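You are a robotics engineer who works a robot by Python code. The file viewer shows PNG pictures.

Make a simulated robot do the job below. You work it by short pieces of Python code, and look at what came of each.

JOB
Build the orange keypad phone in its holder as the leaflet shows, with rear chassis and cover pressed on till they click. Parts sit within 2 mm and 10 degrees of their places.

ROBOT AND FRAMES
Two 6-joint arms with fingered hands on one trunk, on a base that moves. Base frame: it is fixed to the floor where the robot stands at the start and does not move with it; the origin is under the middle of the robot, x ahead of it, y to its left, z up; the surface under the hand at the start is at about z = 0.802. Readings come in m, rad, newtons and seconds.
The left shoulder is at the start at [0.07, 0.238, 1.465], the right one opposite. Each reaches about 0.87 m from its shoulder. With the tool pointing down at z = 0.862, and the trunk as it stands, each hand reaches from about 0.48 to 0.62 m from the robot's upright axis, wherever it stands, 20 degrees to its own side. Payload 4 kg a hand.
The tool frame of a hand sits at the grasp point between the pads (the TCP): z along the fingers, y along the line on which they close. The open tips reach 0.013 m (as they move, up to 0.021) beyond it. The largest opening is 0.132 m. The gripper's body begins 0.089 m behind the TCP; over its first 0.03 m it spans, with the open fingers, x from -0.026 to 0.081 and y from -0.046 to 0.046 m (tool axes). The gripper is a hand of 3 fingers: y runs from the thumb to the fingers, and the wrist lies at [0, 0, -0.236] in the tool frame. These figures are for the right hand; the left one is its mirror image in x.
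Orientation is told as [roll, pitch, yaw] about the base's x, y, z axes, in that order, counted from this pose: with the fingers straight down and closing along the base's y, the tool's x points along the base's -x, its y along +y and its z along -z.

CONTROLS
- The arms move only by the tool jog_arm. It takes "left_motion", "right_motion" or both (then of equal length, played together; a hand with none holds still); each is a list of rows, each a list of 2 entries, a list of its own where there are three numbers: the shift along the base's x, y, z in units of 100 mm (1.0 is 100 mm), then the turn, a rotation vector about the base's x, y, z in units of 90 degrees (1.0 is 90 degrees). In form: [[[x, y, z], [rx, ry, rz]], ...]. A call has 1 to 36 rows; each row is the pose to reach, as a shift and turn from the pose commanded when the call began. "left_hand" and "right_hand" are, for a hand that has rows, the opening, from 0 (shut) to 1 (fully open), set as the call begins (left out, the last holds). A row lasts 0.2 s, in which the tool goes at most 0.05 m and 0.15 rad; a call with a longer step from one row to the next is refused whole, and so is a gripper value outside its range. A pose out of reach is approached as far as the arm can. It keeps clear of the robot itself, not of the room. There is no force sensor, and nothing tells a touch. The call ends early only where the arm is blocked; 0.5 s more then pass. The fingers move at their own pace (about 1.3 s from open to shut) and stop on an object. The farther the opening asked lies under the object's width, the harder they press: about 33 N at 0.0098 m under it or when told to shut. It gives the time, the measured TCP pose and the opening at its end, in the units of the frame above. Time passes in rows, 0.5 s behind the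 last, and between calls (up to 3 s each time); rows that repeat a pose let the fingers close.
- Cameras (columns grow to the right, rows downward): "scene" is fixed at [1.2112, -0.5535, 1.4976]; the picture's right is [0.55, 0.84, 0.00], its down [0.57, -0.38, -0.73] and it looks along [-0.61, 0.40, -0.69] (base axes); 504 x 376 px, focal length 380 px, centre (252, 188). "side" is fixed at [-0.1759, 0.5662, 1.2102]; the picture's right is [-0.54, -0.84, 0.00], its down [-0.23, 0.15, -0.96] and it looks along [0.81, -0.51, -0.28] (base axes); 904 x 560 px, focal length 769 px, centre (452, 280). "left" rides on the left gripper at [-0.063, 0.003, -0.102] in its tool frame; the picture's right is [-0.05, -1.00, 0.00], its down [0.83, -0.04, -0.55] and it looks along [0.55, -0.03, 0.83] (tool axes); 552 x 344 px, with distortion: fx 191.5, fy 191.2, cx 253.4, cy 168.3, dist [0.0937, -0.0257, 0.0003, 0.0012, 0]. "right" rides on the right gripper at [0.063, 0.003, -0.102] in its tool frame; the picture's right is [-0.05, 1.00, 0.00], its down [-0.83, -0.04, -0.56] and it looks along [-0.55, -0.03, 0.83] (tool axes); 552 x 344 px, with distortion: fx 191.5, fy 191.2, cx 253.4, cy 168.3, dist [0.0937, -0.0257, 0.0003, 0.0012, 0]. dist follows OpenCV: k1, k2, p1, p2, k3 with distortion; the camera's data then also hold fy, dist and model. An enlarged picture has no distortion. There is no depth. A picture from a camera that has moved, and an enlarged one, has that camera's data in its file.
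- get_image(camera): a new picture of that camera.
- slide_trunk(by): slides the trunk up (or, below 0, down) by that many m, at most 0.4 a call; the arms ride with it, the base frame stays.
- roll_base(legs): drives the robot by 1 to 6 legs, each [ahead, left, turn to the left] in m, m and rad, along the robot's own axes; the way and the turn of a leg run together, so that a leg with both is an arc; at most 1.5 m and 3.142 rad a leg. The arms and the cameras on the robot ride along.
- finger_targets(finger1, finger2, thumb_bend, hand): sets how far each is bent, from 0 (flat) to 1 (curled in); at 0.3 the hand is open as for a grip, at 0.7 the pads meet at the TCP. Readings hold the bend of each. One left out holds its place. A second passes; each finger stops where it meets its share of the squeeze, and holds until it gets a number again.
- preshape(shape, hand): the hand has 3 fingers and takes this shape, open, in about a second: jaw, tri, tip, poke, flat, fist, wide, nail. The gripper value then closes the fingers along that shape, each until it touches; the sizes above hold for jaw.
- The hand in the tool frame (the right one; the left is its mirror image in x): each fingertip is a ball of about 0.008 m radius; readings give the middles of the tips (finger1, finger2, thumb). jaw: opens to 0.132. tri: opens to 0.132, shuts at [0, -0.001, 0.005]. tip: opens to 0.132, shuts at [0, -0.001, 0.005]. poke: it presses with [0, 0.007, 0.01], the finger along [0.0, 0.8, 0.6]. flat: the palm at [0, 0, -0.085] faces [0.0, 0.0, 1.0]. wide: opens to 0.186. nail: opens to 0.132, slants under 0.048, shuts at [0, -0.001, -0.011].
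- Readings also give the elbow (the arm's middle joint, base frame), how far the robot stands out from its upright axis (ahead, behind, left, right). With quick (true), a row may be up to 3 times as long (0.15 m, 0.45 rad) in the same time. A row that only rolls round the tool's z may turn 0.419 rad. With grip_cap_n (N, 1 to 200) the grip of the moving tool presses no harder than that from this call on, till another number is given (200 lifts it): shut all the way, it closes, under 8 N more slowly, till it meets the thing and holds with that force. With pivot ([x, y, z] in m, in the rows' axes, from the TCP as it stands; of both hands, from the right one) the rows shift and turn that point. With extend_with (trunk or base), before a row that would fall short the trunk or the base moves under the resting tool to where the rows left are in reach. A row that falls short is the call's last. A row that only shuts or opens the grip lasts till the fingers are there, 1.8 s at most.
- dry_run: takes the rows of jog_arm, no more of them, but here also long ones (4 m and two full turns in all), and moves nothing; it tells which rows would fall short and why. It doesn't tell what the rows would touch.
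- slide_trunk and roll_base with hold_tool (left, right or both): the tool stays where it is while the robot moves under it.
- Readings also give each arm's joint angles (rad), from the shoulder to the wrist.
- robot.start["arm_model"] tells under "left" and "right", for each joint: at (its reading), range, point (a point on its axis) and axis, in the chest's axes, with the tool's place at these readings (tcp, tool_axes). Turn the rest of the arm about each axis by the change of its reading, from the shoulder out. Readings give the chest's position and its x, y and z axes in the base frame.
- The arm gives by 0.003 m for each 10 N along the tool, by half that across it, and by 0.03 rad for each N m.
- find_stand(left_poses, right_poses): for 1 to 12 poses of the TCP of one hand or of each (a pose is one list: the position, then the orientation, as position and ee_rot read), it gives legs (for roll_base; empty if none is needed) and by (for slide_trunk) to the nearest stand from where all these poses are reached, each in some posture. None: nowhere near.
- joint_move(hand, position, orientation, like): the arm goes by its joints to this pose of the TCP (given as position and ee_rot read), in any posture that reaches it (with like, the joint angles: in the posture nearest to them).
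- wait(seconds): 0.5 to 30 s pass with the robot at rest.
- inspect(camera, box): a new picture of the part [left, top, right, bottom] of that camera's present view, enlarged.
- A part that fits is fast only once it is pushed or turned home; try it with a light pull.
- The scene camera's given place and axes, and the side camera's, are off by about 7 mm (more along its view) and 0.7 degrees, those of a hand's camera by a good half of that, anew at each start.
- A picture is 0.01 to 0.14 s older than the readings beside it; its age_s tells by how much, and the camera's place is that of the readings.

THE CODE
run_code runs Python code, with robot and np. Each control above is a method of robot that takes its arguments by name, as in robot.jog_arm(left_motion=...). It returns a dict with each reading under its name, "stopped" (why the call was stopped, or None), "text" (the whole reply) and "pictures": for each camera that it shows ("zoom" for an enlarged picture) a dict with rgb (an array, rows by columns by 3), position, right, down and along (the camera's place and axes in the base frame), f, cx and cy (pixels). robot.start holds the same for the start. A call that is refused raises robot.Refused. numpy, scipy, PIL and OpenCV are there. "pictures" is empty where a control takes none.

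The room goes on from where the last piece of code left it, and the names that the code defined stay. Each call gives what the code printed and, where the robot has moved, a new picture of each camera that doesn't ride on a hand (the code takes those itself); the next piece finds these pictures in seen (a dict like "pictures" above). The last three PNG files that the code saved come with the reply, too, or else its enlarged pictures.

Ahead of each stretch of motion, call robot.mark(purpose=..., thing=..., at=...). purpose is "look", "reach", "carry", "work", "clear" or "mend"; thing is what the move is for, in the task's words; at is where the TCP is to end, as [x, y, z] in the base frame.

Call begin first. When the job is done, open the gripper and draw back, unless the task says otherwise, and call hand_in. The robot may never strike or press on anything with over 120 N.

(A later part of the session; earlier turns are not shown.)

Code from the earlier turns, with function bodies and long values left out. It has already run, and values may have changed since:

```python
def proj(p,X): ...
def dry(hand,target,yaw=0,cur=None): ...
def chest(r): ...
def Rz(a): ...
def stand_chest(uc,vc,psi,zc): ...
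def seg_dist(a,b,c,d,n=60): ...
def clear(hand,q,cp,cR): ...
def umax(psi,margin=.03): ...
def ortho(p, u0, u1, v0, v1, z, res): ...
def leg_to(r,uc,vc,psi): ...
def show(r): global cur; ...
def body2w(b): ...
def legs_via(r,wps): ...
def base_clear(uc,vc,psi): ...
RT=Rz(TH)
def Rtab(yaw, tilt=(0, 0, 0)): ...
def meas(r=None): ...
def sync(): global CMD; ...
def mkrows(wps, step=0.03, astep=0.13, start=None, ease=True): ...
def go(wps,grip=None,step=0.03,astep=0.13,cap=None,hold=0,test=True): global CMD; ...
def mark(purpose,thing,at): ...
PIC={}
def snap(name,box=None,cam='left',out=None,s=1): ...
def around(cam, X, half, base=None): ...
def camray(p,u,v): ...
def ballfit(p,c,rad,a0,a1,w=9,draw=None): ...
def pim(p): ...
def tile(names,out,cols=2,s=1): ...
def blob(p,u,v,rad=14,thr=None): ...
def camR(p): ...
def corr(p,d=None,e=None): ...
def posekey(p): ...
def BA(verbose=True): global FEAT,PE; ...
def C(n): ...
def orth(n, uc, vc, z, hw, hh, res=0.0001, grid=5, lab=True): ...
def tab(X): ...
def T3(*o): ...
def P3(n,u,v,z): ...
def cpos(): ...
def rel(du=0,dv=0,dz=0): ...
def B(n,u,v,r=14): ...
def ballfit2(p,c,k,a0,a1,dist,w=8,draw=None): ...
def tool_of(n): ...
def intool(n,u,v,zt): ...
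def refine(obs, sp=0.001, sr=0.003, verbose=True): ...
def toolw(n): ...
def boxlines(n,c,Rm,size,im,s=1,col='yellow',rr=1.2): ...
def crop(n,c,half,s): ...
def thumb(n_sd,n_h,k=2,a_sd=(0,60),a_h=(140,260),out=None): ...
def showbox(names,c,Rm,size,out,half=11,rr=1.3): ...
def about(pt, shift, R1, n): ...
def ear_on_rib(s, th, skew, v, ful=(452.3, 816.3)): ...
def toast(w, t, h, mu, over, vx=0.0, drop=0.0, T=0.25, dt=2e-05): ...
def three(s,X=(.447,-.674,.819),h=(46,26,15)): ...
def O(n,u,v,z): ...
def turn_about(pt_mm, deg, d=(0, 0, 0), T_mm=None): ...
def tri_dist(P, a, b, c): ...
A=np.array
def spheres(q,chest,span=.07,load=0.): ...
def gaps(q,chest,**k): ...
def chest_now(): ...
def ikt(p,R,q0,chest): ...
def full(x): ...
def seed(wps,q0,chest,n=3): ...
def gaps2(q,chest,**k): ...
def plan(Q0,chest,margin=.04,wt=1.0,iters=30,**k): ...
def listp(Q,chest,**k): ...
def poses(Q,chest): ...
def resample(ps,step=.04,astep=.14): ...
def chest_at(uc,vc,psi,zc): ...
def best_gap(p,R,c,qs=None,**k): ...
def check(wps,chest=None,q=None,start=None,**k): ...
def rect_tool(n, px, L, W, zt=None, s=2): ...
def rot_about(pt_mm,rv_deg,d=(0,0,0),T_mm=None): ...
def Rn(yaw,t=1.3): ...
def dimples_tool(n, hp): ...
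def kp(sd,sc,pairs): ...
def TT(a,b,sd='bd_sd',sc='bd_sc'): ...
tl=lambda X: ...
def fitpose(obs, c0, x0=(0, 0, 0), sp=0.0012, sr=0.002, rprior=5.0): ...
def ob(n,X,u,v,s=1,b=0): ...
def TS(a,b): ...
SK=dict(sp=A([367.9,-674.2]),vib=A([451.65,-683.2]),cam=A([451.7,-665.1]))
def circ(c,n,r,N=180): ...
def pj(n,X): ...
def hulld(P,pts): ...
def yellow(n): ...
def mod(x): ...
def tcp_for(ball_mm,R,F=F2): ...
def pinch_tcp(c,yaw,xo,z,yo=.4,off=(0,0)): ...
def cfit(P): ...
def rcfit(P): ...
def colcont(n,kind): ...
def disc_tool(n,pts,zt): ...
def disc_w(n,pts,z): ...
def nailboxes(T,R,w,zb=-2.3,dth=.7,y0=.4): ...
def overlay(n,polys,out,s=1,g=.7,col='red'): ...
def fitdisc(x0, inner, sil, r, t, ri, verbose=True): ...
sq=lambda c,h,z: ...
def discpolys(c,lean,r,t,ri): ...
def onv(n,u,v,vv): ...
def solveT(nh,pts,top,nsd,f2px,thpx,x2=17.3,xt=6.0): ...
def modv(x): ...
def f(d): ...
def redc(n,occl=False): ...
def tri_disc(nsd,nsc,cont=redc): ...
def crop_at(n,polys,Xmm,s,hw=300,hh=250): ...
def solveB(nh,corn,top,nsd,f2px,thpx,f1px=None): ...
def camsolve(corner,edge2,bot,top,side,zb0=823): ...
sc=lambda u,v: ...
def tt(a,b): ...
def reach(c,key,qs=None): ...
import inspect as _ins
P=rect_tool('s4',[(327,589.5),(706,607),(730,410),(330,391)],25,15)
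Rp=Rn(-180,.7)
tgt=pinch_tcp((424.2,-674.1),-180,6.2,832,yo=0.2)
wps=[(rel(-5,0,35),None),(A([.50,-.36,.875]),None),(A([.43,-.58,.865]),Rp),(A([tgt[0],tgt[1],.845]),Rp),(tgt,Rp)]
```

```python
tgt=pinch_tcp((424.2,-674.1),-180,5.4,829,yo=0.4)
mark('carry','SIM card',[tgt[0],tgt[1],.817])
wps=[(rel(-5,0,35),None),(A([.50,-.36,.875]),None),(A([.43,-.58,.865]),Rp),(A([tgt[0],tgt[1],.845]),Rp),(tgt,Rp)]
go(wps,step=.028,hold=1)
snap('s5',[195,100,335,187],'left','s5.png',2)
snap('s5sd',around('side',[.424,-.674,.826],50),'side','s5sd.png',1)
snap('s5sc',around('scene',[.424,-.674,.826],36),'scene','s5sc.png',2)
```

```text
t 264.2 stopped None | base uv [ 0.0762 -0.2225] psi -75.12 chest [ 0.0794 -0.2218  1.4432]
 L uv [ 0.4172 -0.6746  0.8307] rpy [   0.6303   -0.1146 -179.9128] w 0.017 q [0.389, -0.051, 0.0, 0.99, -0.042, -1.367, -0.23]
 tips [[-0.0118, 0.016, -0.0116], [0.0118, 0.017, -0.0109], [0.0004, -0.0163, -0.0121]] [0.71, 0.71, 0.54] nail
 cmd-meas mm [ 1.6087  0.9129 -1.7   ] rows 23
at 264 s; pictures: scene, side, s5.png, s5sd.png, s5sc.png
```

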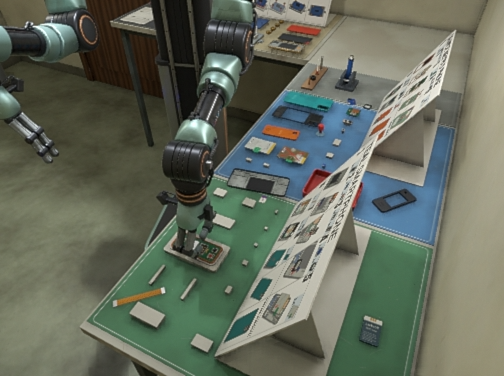

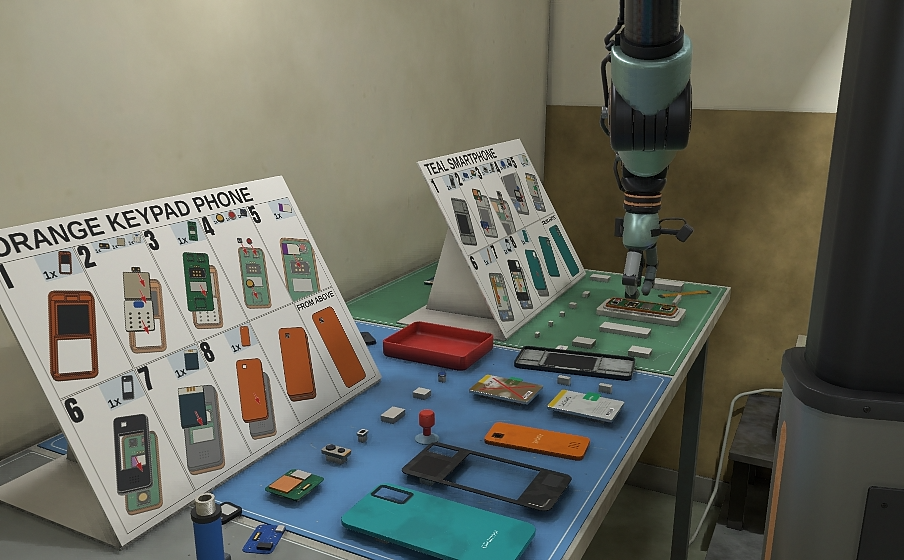

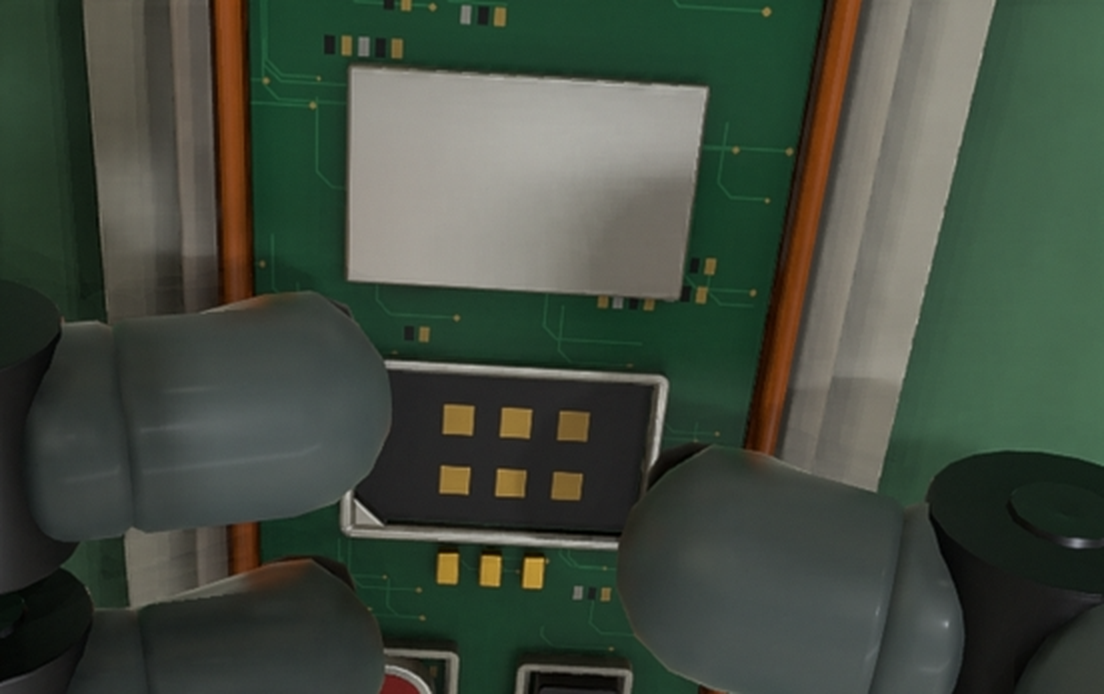

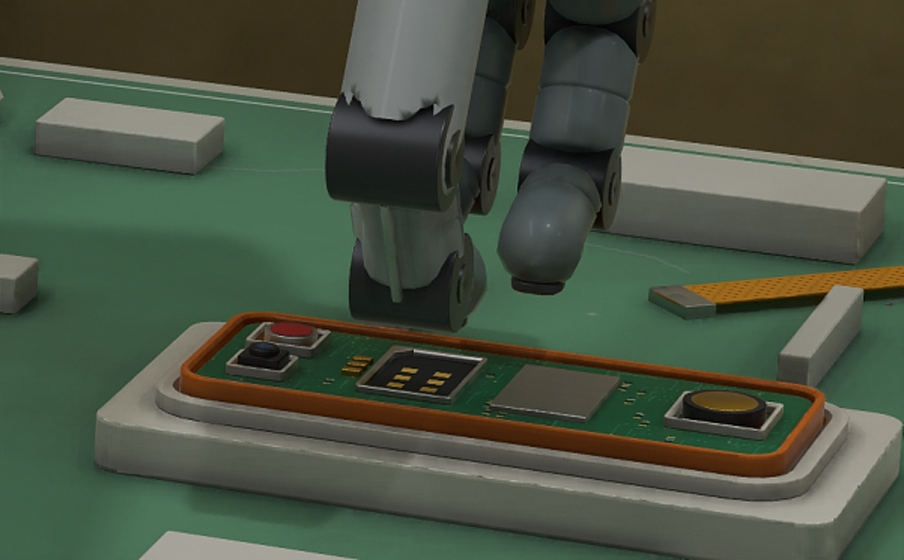

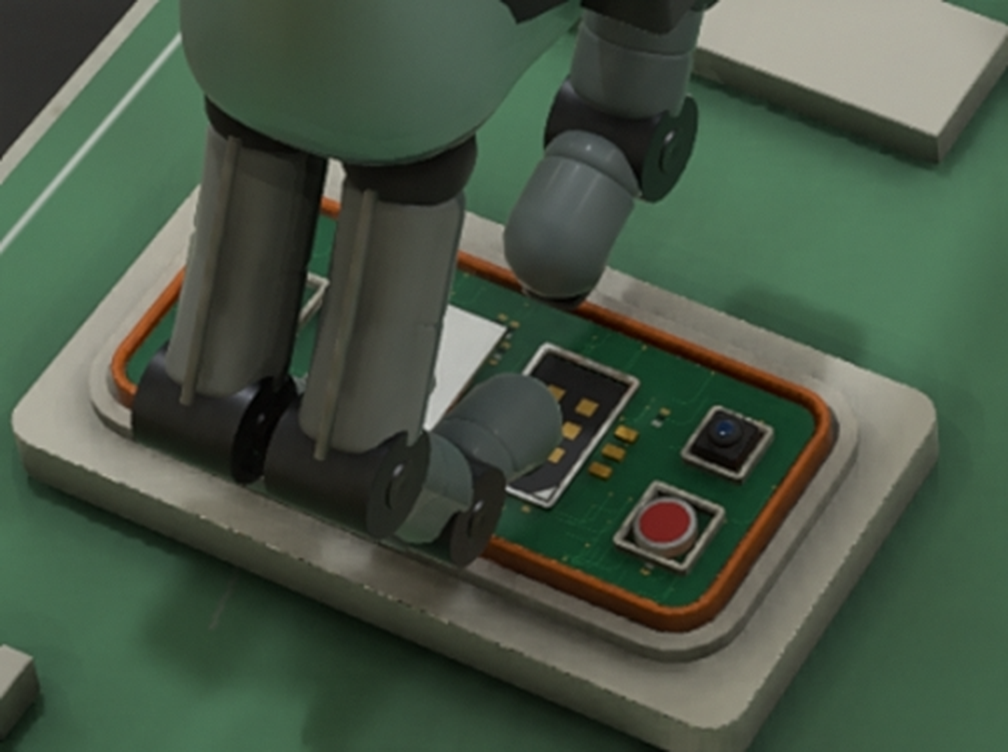

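```python
snap('d_sc',[241,184,285,217],'scene','d_sc.png',2)
X=P3('d_sc',252,188,.803); print(X)
snap('d_sd',around('side',A(X)/1000 if X[0]>10 else X,45),'side','d_sd.png',1)
snap('d_h',None,'left','d_h.png',2)
```

```text
[ 476.48 -463.95  803.  ]
at 264 s; pictures: d_sc.png, d_sd.png, d_h.png
```

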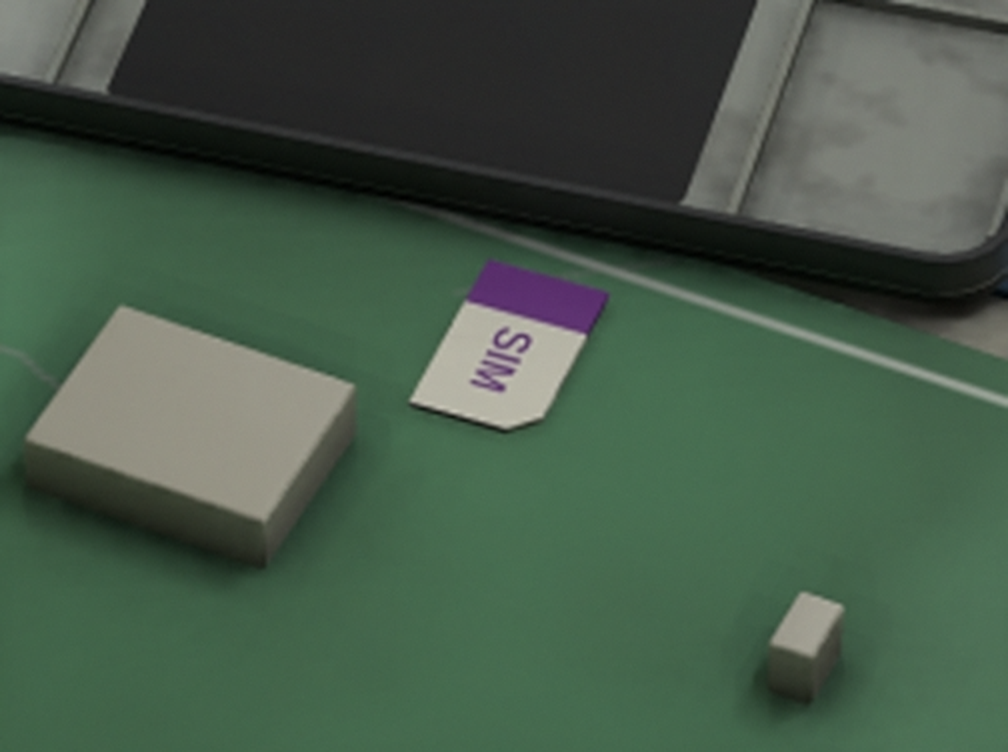

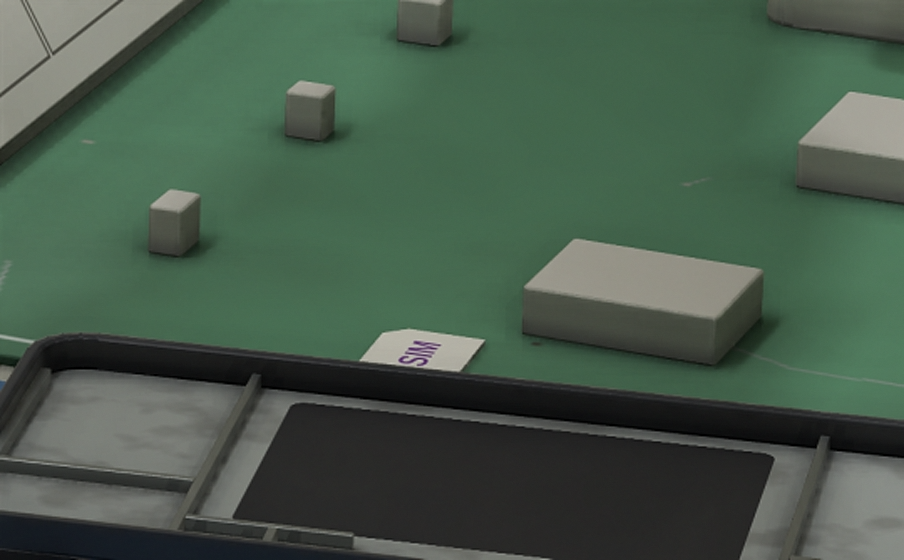

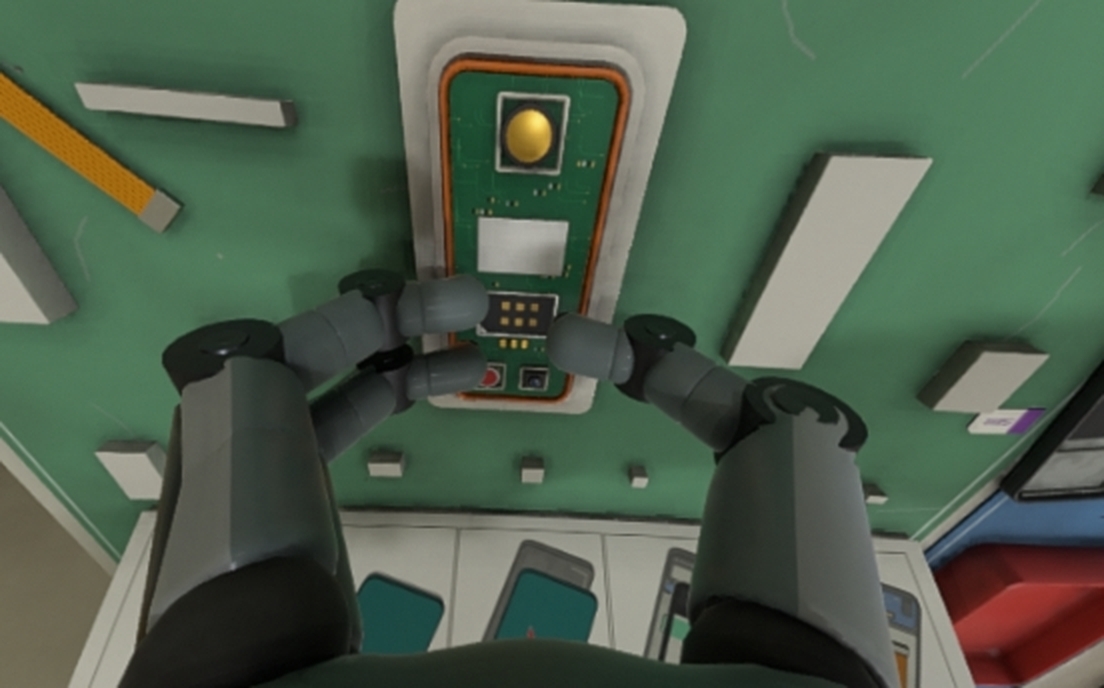

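```python
S=lambda u,v:('d_sc',u/2,v/2)
D=lambda u,v:('d_sd',u,v)
print('SIM corner -u/-v',T3(S(410,402),D(485,339)))
for nm,p in dict(a=(410,402),b=(490,261),c=(609,293),d=(544,417),e=(507,429)).items(): print(nm,P3('d_sc',p[0]/2,p[1]/2,.8030))
print('block',T3(S(355,384),D(525,288)),T3(S(265,521),D(576,239)),T3(S(26,440),D(763,269)),T3(S(122,305),D(716,319)))
print('block base',T3(S(265,566),D(576,285)) )
print('ped',T3(S(843,606),D(150,207)),T3(S(769,643),D(200,194)))
print('frame corner',T3(S(945,255),D(60,337)))
for p in [(0,76),(500,178),(945,255)]:
    print([P3('d_sc',p[0]/2,p[1]/2,z) for z in (.815,.818,.821)])
for p in [(60,336),(500,372),(900,420)]:
    print([P3('d_sd',p[0],p[1],z) for z in (.815,.818,.821)])
```

```text
SIM corner -u/-v (array([ 468.37, -471.83,  802.53]), array([0.08, 0.08]))
a [ 468.64 -472.23  803.  ]
b [ 467.27 -447.78  803.  ]
c [ 481.72 -446.71  803.  ]
d [ 483.26 -467.92  803.  ]
e [ 480.29 -471.42  803.  ]
block (array([ 464.45, -477.91,  809.26]), array([0.04, 0.04])) (array([ 464.48, -501.5 ,  809.41]), array([0.25, 0.25])) (array([ 435.21, -501.63,  809.43]), array([0.07, 0.07])) (array([ 435.22, -477.89,  809.31]), array([0.11, 0.11]))
block base (array([ 464.23, -501.42,  802.07]), array([0.37, 0.37]))
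ped (array([ 527.09, -485.95,  809.32]), array([0.08, 0.08])) (array([ 522.14, -494.59,  809.51]), array([0., 0.]))
frame corner (array([ 517.46, -429.31,  808.53]), array([1.68, 1.68]))
[array([ 408.54, -455.45,  815.  ]), array([ 410.08, -458.25,  818.  ]), array([ 411.62, -461.06,  821.  ])]
[array([ 467.69, -446.22,  815.  ]), array([ 468.97, -449.06,  818.  ]), array([ 470.25, -451.9 ,  821.  ])]
[array([ 518.18, -436.16,  815.  ]), array([ 519.24, -439.04,  818.  ]), array([ 520.3 , -441.93,  821.  ])]
[array([ 512.95, -412.94,  815.  ]), array([ 510.05, -405.42,  818.  ]), array([ 507.15, -397.9 ,  821.  ])]
[array([ 451.77, -427.96,  815.  ]), array([ 449.34, -420.33,  818.  ]), array([ 446.91, -412.69,  821.  ])]
[array([ 395.8 , -435.47,  815.  ]), array([ 393.8 , -427.78,  818.  ]), array([ 391.79, -420.08,  821.  ])]
at 264 s; pictures: none, as the robot has not moved
```

```python
for n,p in PIC.items():
    if p.get('cam') in('side','scene') and 'tool' in p:
        T,R=p['tool']; Rt=RT.T@R; yaw=np.degrees(np.arctan2(Rt[1,1],Rt[0,1]))-90
        Tt=RT.T@T
        o,d=A(p['position']),None
        view=T-o; dist=np.linalg.norm(view); view/=dist
        vx=R.T@view
        px=proj(p,T)[0]; H,W=p['rgb'].shape[:2]
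        if abs(vx[0])>.85 and 0<px[0]<W and 0<px[1]<H and p['f']/dist>5000 and p['tips'][0][2]<-.008:
            print(n,p['cam'],np.round(Tt,3),round(yaw),'px/mm %.1f'%(p['f']/dist/1000),'view in tool',vx.round(2),'gap',round((p['tips'][0][1]-p['tips'][2][1])*1000-11.5,1))
```

```text
U_sd side [ 0.461 -0.673  0.818] -90 px/mm 9.1 view in tool [-0.93  0.24  0.29] gap 46.0
V_sd side [ 0.469 -0.673  0.812] -90 px/mm 9.1 view in tool [-0.92  0.25  0.29] gap 46.0
W_sd side [ 0.471 -0.674  0.816] -90 px/mm 9.1 view in tool [-0.92  0.25  0.29] gap 46.0
X_sd side [ 0.47  -0.675  0.81 ] -90 px/mm 9.1 view in tool [-0.92  0.25  0.29] gap 46.5
Y_sd side [ 0.469 -0.674  0.816] -90 px/mm 9.1 view in tool [-0.93  0.25  0.29] gap 46.5
Z_sd side [ 0.469 -0.674  0.813] -90 px/mm 9.1 view in tool [-0.92  0.25  0.29] gap 45.2
AA_sd side [ 0.469 -0.674  0.811] -90 px/mm 9.1 view in tool [-0.92  0.25  0.29] gap 43.7
AB_sd side [ 0.469 -0.674  0.814] -90 px/mm 9.1 view in tool [-0.92  0.25  0.29] gap 43.7
m1_sd side [ 0.467 -0.675  0.81 ] -90 px/mm 9.1 view in tool [-0.92  0.25  0.29] gap 44.5
m2_sd side [ 0.47  -0.674  0.814] -90 px/mm 9.1 view in tool [-0.92  0.25  0.29] gap 47.4
m3_sd side [ 0.466 -0.675  0.818] -90 px/mm 7.6 view in tool [-0.93  0.24  0.29] gap 42.5
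m4_sd side [ 0.471 -0.673  0.812] -90 px/mm 9.1 view in tool [-0.92  0.25  0.29] gap 45.4
m5_sd side [ 0.453 -0.68   0.813] -90 px/mm 9.1 view in tool [-0.93  0.24  0.29] gap 45.4
m6_sd side [ 0.45  -0.682  0.812] -90 px/mm 9.1 view in tool [-0.93  0.23  0.29] gap 45.4
m7_sd side [ 0.426 -0.675  0.82 ] -90 px/mm 9.2 view in tool [-0.93  0.22  0.29] gap 15.9
m8_sd side [ 0.422 -0.677  0.811] -75 px/mm 9.1 view in tool [-0.95 -0.04  0.3 ] gap 10.0
m9_sd side [ 0.422 -0.677  0.811] -75 px/mm 9.1 view in tool [-0.95 -0.04  0.3 ] gap 6.4
n1_sd side [ 0.423 -0.675  0.826] -75 px/mm 9.2 view in tool [-0.96 -0.04  0.29] gap 6.6
n1_blk side [ 0.423 -0.675  0.826] -75 px/mm 5.2 view in tool [-0.96 -0.04  0.29] gap 6.6
n2_sd side [ 0.434 -0.84   0.814] -77 px/mm 8.2 view in tool [-0.96 -0.03  0.26] gap 6.6
n3_sd side [ 0.44  -0.846  0.812] -90 px/mm 8.2 view in tool [-0.94  0.2   0.26] gap 31.8
n4_sd side [ 0.456 -0.846  0.81 ] -90 px/mm 8.1 view in tool [-0.94  0.21  0.26] gap 32.1
p6_sd side [ 0.431 -0.674  0.82 ] -90 px/mm 8.6 view in tool [-0.93  0.22  0.29] gap 43.3
p7_sd side [ 0.431 -0.675  0.814] -90 px/mm 9.1 view in tool [-0.93  0.21  0.29] gap 43.3
p9_sd side [ 0.428 -0.675  0.813] -90 px/mm 9.1 view in tool [-0.93  0.21  0.29] gap 47.5
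q1_sd side [ 0.817 -0.485  0.813] -220 px/mm 8.1 view in tool [0.91 0.28 0.3 ] gap 53.4
q2_sd side [ 0.817 -0.481  0.801] -220 px/mm 9.3 view in tool [0.91 0.28 0.31] gap 53.4
q3_sd side [ 0.816 -0.483  0.812] -220 px/mm 9.3 view in tool [0.91 0.28 0.3 ] gap 46.4
q4_sd side [ 0.383 -0.675  0.82 ] -90 px/mm 8.1 view in tool [-0.94  0.19  0.29] gap -1.0
r2_sd side [ 0.814 -0.684  0.816] -227 px/mm 8.3 view in tool [0.93 0.24 0.27] gap 53.6
r3_sd side [ 0.816 -0.686  0.806] -227 px/mm 8.3 view in tool [0.93 0.24 0.27] gap 53.6
r4_sd side [ 0.817 -0.687  0.806] -227 px/mm 8.3 view in tool [0.93 0.24 0.27] gap 45.0
r5_sd side [ 0.815 -0.685  0.817] -227 px/mm 8.3 view in tool [0.93 0.24 0.27] gap 45.0
r8_sd side [ 0.383 -0.678  0.822] 90 px/mm 8.1 view in tool [ 0.94 -0.2   0.28] gap 44.8
r9_sd side [ 0.382 -0.677  0.817] 90 px/mm 8.1 view in tool [ 0.94 -0.21  0.28] gap 44.8
s1_sd side [ 0.382 -0.677  0.815] 90 px/mm 8.1 view in tool [ 0.94 -0.21  0.28] gap 51.9
s2_sd side [ 0.354 -0.675  0.815] 90 px/mm 8.2 view in tool [ 0.94 -0.18  0.29] gap 51.9
t1_sd side [ 0.412 -0.573  0.815] -91 px/mm 7.7 view in tool [-0.92  0.23  0.32] gap 48.3
t2_sd side [ 0.409 -0.575  0.807] -91 px/mm 8.4 view in tool [-0.92  0.23  0.32] gap 47.6
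t3_sd side [ 0.409 -0.575  0.807] -91 px/mm 9.8 view in tool [-0.92  0.23  0.32] gap 42.8
t4_sd side [ 0.412 -0.574  0.822] -90 px/mm 6.3 view in tool [-0.92  0.22  0.31] gap 42.2
t5_sd side [ 0.41  -0.675  0.82 ] -90 px/mm 5.4 view in tool [-0.94  0.2   0.29] gap 42.2
t5_sd2 side [ 0.41  -0.675  0.82 ] -90 px/mm 9.2 view in tool [-0.94  0.2   0.29] gap 42.2
t6_sd side [ 0.412 -0.675  0.816] -90 px/mm 5.8 view in tool [-0.93  0.21  0.3 ] gap 42.2
t7_sd side [ 0.411 -0.675  0.814] -90 px/mm 5.8 view in tool [-0.93  0.21  0.3 ] gap 43.2
sk_sd_t side [ 0.412 -0.674  0.847] -91 px/mm 9.2 view in tool [-0.94  0.22  0.27] gap 45.7
s_sd side [ 0.372 -0.677  0.833] -90 px/mm 9.3 view in tool [-0.94  0.18  0.29] gap 19.1
v_sd side [ 0.456 -0.687  0.832] -90 px/mm 9.1 view in tool [-0.93  0.23  0.28] gap 14.7
c_sd side [ 0.45  -0.649  0.836] -83 px/mm 9.3 view in tool [-0.95  0.12  0.28] gap 12.5
k_sd side [ 0.523 -0.544  0.807] -90 px/mm 6.1 view in tool [-0.89  0.3   0.33] gap 14.7
at 264 s; pictures: none, as the robot has not moved
```

```python
ims=[]
for n in ['n1_sd','v_sd','c_sd','n3_sd']:
    p=PIC[n]; T,R=p['tool']; px=proj(C(n),T+R@A([0,0,-.006]))[0]
    im=overlay(n,[],None,s=2,g=.55).crop((int(px[0]*2-400),int(px[1]*2-200),int(px[0]*2+400),int(px[1]*2+200))); ims.append(im)
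tile(ims,'prof.png',2)
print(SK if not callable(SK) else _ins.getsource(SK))
```

```text
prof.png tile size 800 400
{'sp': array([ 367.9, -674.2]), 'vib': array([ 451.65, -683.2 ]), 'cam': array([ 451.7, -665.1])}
at 264 s; pictures: prof.png
```

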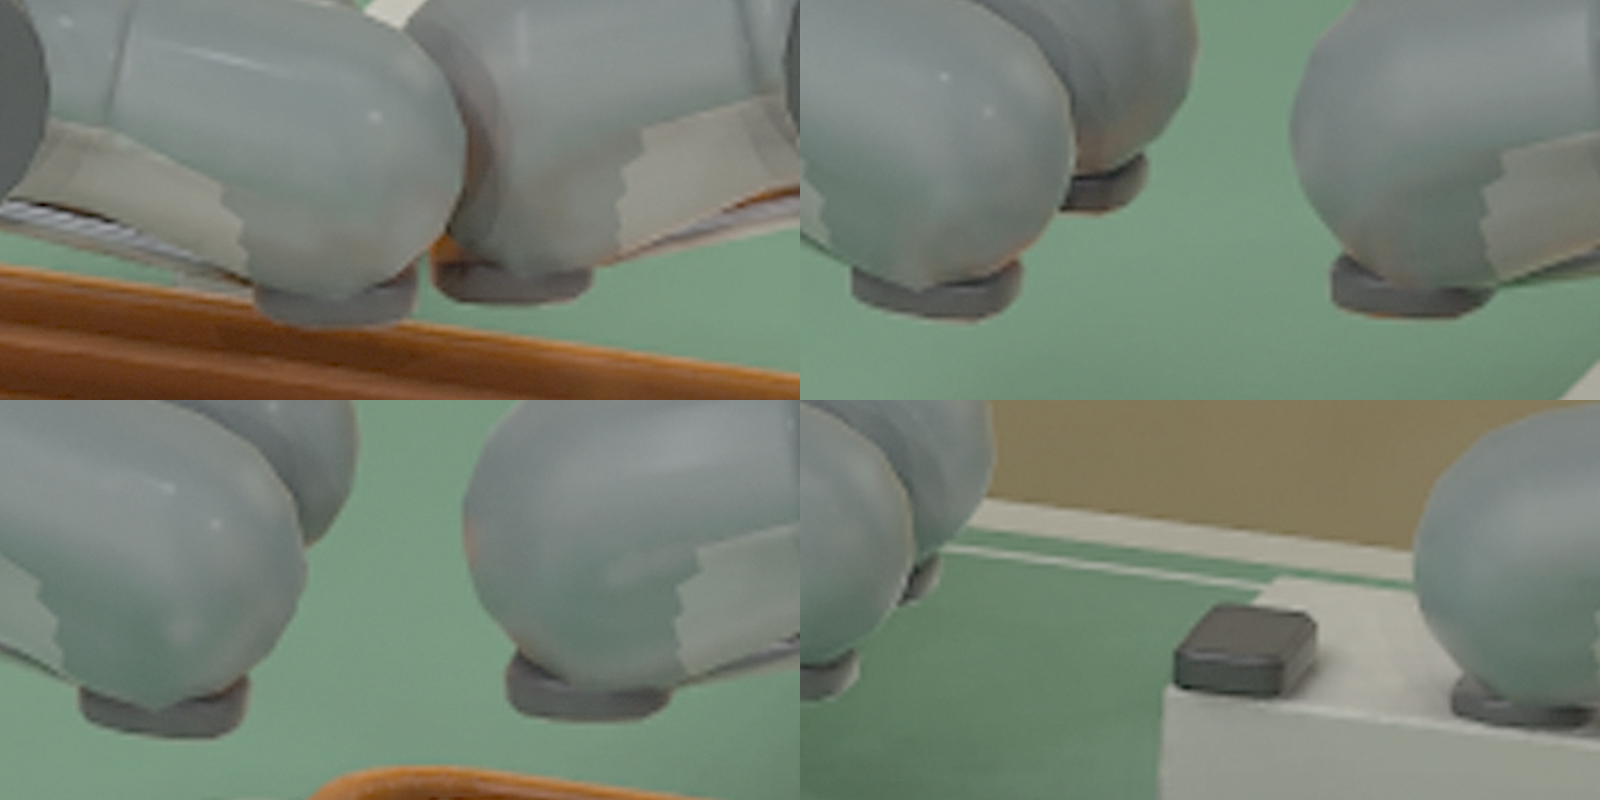

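```python
snap('s6',[215,125,305,181],'left','s6.png',2)
snap('s6sd',around('side',[.424,-.674,.819],22),'side','s6sd.png',1)
snap('s6sc',around('scene',[.428,-.674,.819],16),'scene','s6sc.png',2)
```

```text
at 264 s; pictures: s6.png, s6sd.png, s6sc.png
```

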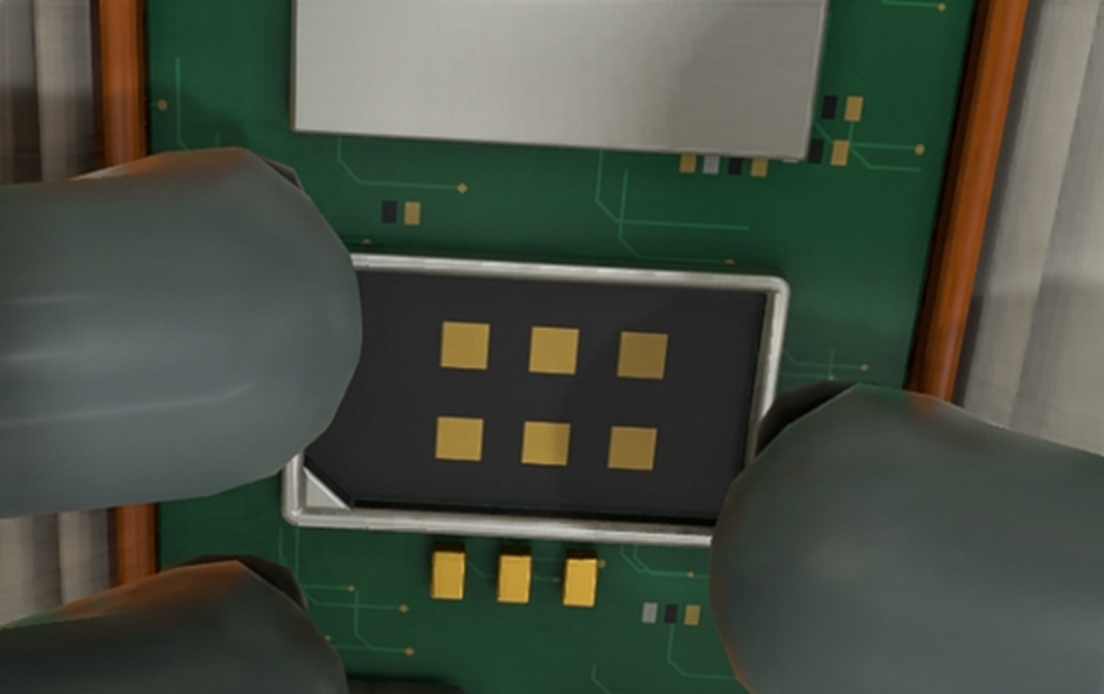

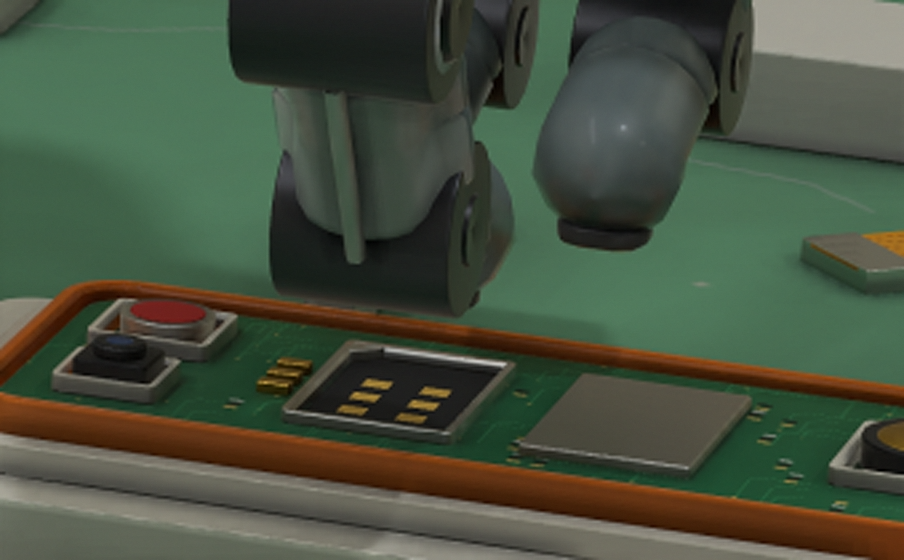

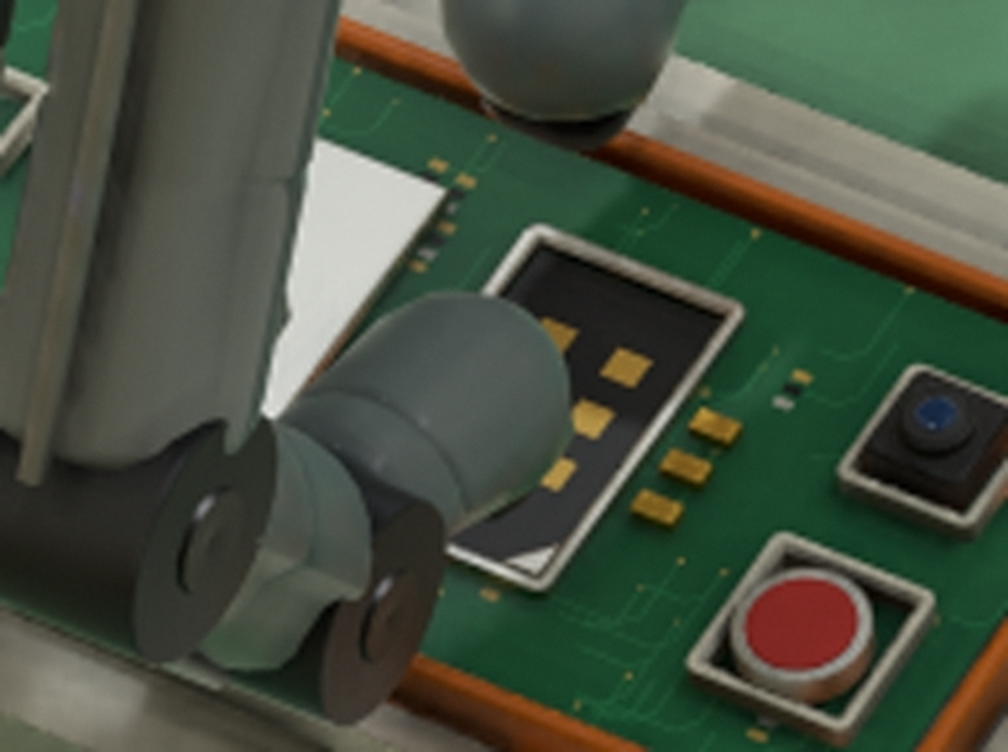

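```python
S=lambda u,v:('s6sc',u/2,v/2)
D=lambda u,v:('s6sd',u,v)
c1=T3(S(537,232),D(448,432)); c2=T3(S(738,310),D(288,411)); c3=T3(S(539,583),D(350,344)); p1=T3(S(626,368),D(353,410)); bc=T3(S(686,463),D(284,372))
for x in (c1,c2,c3,p1,bc): print(x)
print('c4',P3('s6sd',511,363,c1[0][2]/1000))
refine([('s6',c1[0],779/2,285/2),('s6',c3[0],290/2,517/2),('s6',p1[0],632/2,448/2),('s6',bc[0],514/2,580/2)])
for px in [(465,346),(553,350),(642,355),(459,439),(546,443),(632,448)]: print(P3('s6',px[0]/2,px[1]/2,p1[0][2]/1000))
print('inner',[P3('s6',u/2,v/2,c1[0][2]/1000) for u,v in [(550,275),(550,516),(765,380),(300,490)]])
print('outer',[P3('s6',u/2,v/2,c1[0][2]/1000) for u,v in [(550,262),(550,536),(780,380),(283,490)]])
T,R=tool_of('s6'); print(RT.T@T, cpos())
```

```text
(array([ 415.37, -661.  ,  818.44]), array([0.05, 0.05]))
(array([ 432.12, -660.81,  818.38]), array([0., 0.]))
(array([ 432.15, -687.58,  818.42]), array([0.3, 0.3]))
(array([ 427.01, -668.01,  817.21]), array([0.02, 0.02]))
(array([ 435.93, -674.16,  818.44]), array([0.13, 0.13]))
c4 [ 415.39 -688.23  818.44]
pose fix [ 0.91  0.73 -0.95] [ 0.01 -0.01  0.07] res [-0.7 -0.   0.6 -0.3 -0.6 -0.1  0.9  0.5]
[ 420.86 -677.94  817.21]
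[ 420.83 -672.96  817.21]
[ 420.85 -667.91  817.21]
[ 427.01 -677.99  817.21]
[ 426.98 -672.94  817.21]
[ 427.02 -667.94  817.21]
inner [array([ 415.48, -673.51,  818.44]), array([ 431.2 , -672.44,  818.44]), array([ 421.37, -660.98,  818.44]), array([ 430.27, -687.08,  818.44])]
outer [array([ 414.69, -673.56,  818.44]), array([ 432.6 , -672.34,  818.44]), array([ 421.32, -660.14,  818.44]), array([ 430.33, -688.07,  818.44])]
[ 0.4185 -0.6751  0.8305] [ 0.4188 -0.6737  0.829 ]
at 264 s; pictures: none, as the robot has not moved
```

```python
SK['sim']=A([423.85,-674.3])
Rq=Rn(-87,.7)
hov=A([.4745,-.4595,.815])
wps=[(rel(2,10,18),None),(A([.45,-.56,.855]),Rn(-130,.7)),(A([hov[0],hov[1],.84]),Rq),(hov,Rq)]
q=check(wps,span=.055)
check([(A([.47,-.48,.83]),Rq),(A([.424,-.674,.83]),Rn(-90,.7)),(A([.424,-.674,.816]),Rn(-90,.7))],q=q,start=(hov,Rq),span=.055)
```

```text
leaf 0.041 (array([ 0.474, -0.46 ,  0.815]), np.int64(28)) wall 0.356 (array([ 0.474, -0.46 ,  0.83 ]), np.int64(28)) end q [-0.23  0.24  0.    1.63  0.23 -1.4   1.38]
leaf 0.047 (array([ 0.472, -0.471,  0.824]), np.int64(28)) wall 0.358 (array([ 0.472, -0.471,  0.824]), np.int64(28)) end q [ 0.44 -0.04  0.    0.85 -0.05 -1.29  1.34]
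at 264 s; pictures: none, as the robot has not moved
```

```python
hov=A([.4745,-.4590,.811])
mark('mend','SIM card',[hov[0],hov[1],.7985])
wps=[(rel(2,10,18),None),(A([.45,-.56,.85]),Rn(-130,.7)),(A([hov[0],hov[1],.835]),Rq),(hov,Rq)]
go(wps,grip=.115,step=.035,astep=.145,cap=2.5,hold=1)
snap('t1',[175,100,345,206],'left','t1.png',2)
snap('t1sd',around('side',[.475,-.459,.812],55),'side','t1sd.png',1)
snap('t1sc',around('scene',[.475,-.459,.808],26),'scene','t1sc.png',2)
```

```text
t 267.9 stopped None | base uv [ 0.0762 -0.2225] psi -75.12 chest [ 0.0795 -0.221   1.4417]
 L uv [ 0.4737 -0.4587  0.8119] rpy [  0.8021  -0.1719 -87.0363] w 0.016 q [-0.237, 0.239, 0.0, 1.634, 0.223, -1.389, 1.377]
 tips [[-0.0118, 0.016, -0.0116], [0.0126, 0.0169, -0.0117], [0.0004, -0.0163, -0.0121]] [0.71, 0.71, 0.55] nail
 cmd-meas mm [ 0.8319 -0.3066 -0.9   ] rows 16
at 268 s; pictures: scene, side, t1.png, t1sd.png, t1sc.png
```

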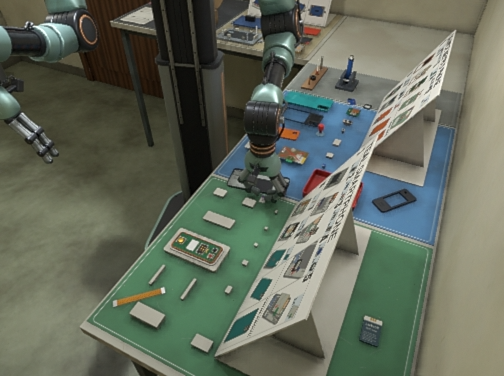

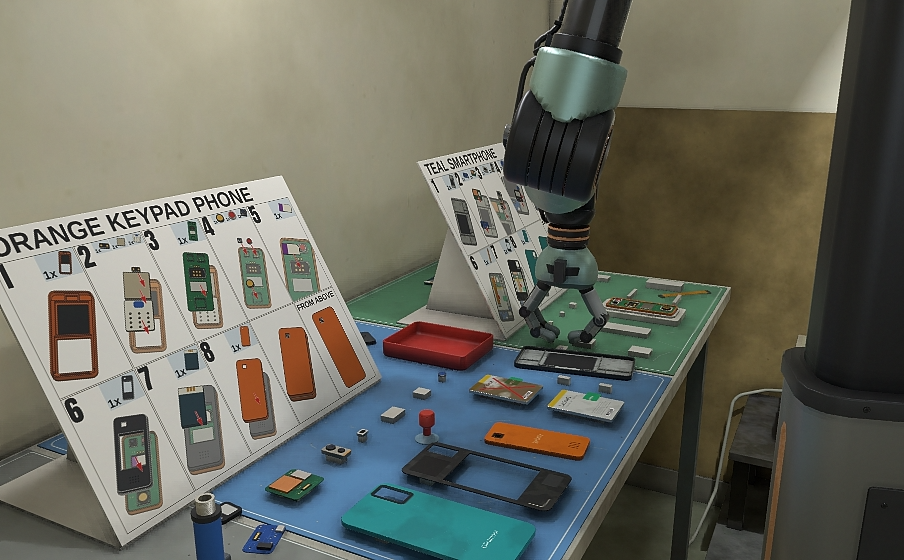

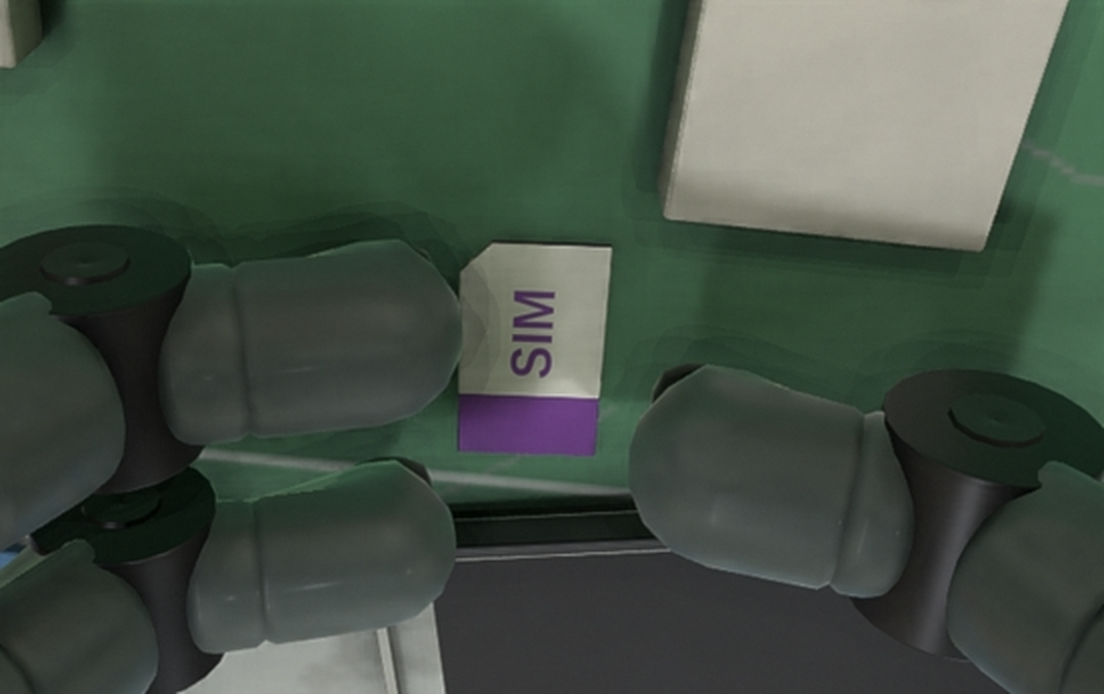

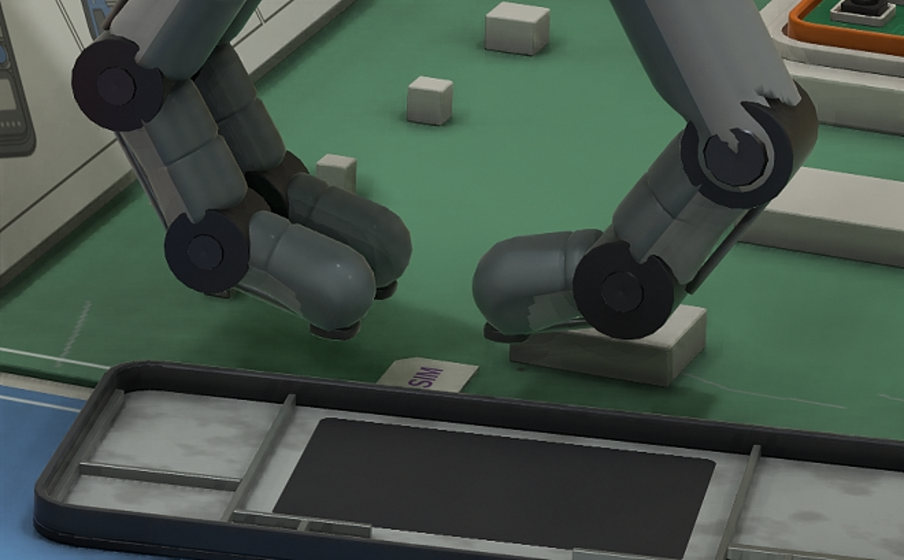

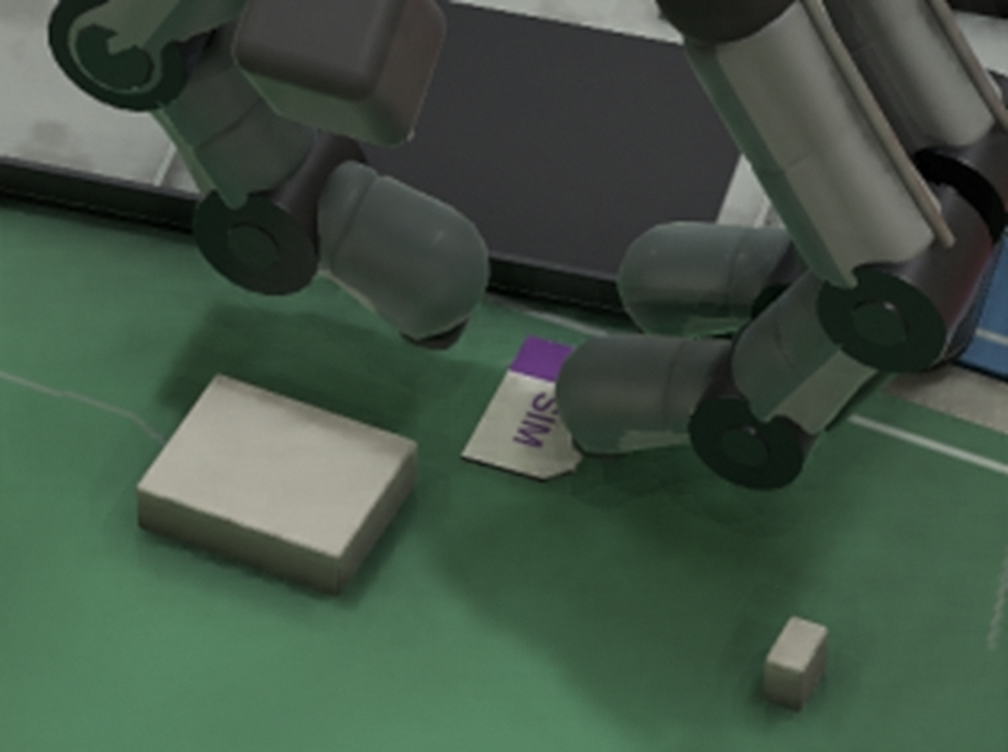

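```python
P=rect_tool('t1',[(461.5,242),(458.5,452),(595,456),(612,247)],25,15)
print(P.round(2))
S=lambda u,v:('t1sc',u/2,v/2)
D=lambda u,v:('t1sd',u,v)
H=lambda u,v:('t1',u/2,v/2)
a=T3(S(462,455),D(478,366)); b1=T3(S(416,443),D(511,344)); b2=T3(S(219,376),D(668,347))
print(a,b1,b2)
refine([('t1',a[0],612/2,247/2),('t1',[464.45,-477.9,809.3],666/2,216/2),('t1',[435.22,-477.9,809.3],984/2,249/2)])
T,R=tool_of('t1'); print('tool',RT.T@T*1000,cpos()*1000)
print('SIM',[P3('t1',u/2,v/2,.8027) for u,v in [(461.5,242),(458.5,452),(595,456),(612,247)]])
print('f1 cap',T3(S(750,443),H(85,262)),'thumb cap',T3(S(252,242),H(997,417)))
print('frame edge',[P3('t1',u/2,v/2,.8096) for u,v in [(460,549),(650,540)]],[P3('t1',u/2,v/2,.803) for u,v in [(460,519),(640,509)]])
print('f2 cap',[onv('t1sd',205,251,vv) for vv in (-434,-436,-438)],'th cap',[onv('t1sd',622,291,vv) for vv in (-448,-450,-452)])
```

```text
centre [1.21 0.91 9.93] size 24.98 14.93 len axis -90.82 wid axis 179.19
[[-11.18   8.52   9.93]
 [ 13.82   8.22   9.93]
 [ 13.59  -6.76   9.93]
 [-11.37  -6.35   9.93]]
(array([ 468.32, -471.65,  802.47]), array([0.08, 0.08])) (array([ 463.49, -475.6 ,  806.24]), array([0.14, 0.14])) (array([ 435.42, -478.43,  809.46]), array([0.15, 0.15]))
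pose fix [ 0.21  0.56 -0.63] [-0.01 -0.02 -0.01] res [-0.2 -0.9  0.6  1.  -0.5 -0.2]
tool [ 473.6112 -459.9379  812.147 ] [ 474.5 -459.   811. ]
SIM [array([ 482.98, -470.58,  802.7 ]), array([ 481.47, -445.86,  802.7 ]), array([ 466.67, -446.93,  802.7 ]), array([ 468.28, -471.58,  802.7 ])]
f1 cap (array([ 511.47, -477.34,  828.28]), array([0.31, 0.31])) thumb cap (array([ 437.82, -471.73,  829.1 ]), array([0.29, 0.29]))
frame edge [array([ 480.37, -438.  ,  809.6 ]), array([ 460.29, -441.43,  809.6 ])] [array([ 480.64, -437.03,  803.  ]), array([ 460.78, -440.59,  803.  ])]
f2 cap [array([ 507.68, -434.  ,  830.08]), array([ 508.42, -436.  ,  829.33]), array([ 509.17, -438.  ,  828.58])] th cap [array([ 435.28, -448.  ,  829.98]), array([ 435.87, -450.  ,  829.23]), array([ 436.46, -452.  ,  828.49])]
at 268 s; pictures: none, as the robot has not moved
```

```python
go([(rel(.7,.4,-7),None),(rel(.7,.4,-13.2),None)],step=.007,hold=1)
snap('t2',[205,120,315,189],'left','t2.png',2)
snap('t2sc',around('scene',[.475,-.459,.805],18),'scene','t2sc.png',2)
```

```text
t 268.9 stopped None | base uv [ 0.0762 -0.2225] psi -75.12 chest [ 0.0795 -0.2212  1.4417]
 L uv [ 0.4762 -0.4579  0.7985] rpy [  0.8021  -0.0573 -87.0363] w 0.016 q [-0.227, 0.234, 0.0, 1.583, 0.22, -1.353, 1.365]
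 tips [[-0.0118, 0.016, -0.0116], [0.0126, 0.0169, -0.0117], [0.0003, -0.0154, -0.012]] [0.71, 0.71, 0.55] nail
 cmd-meas mm [-1.0355 -0.7118 -0.7   ] rows 4
at 269 s; pictures: scene, side, t2.png, t2sc.png
```

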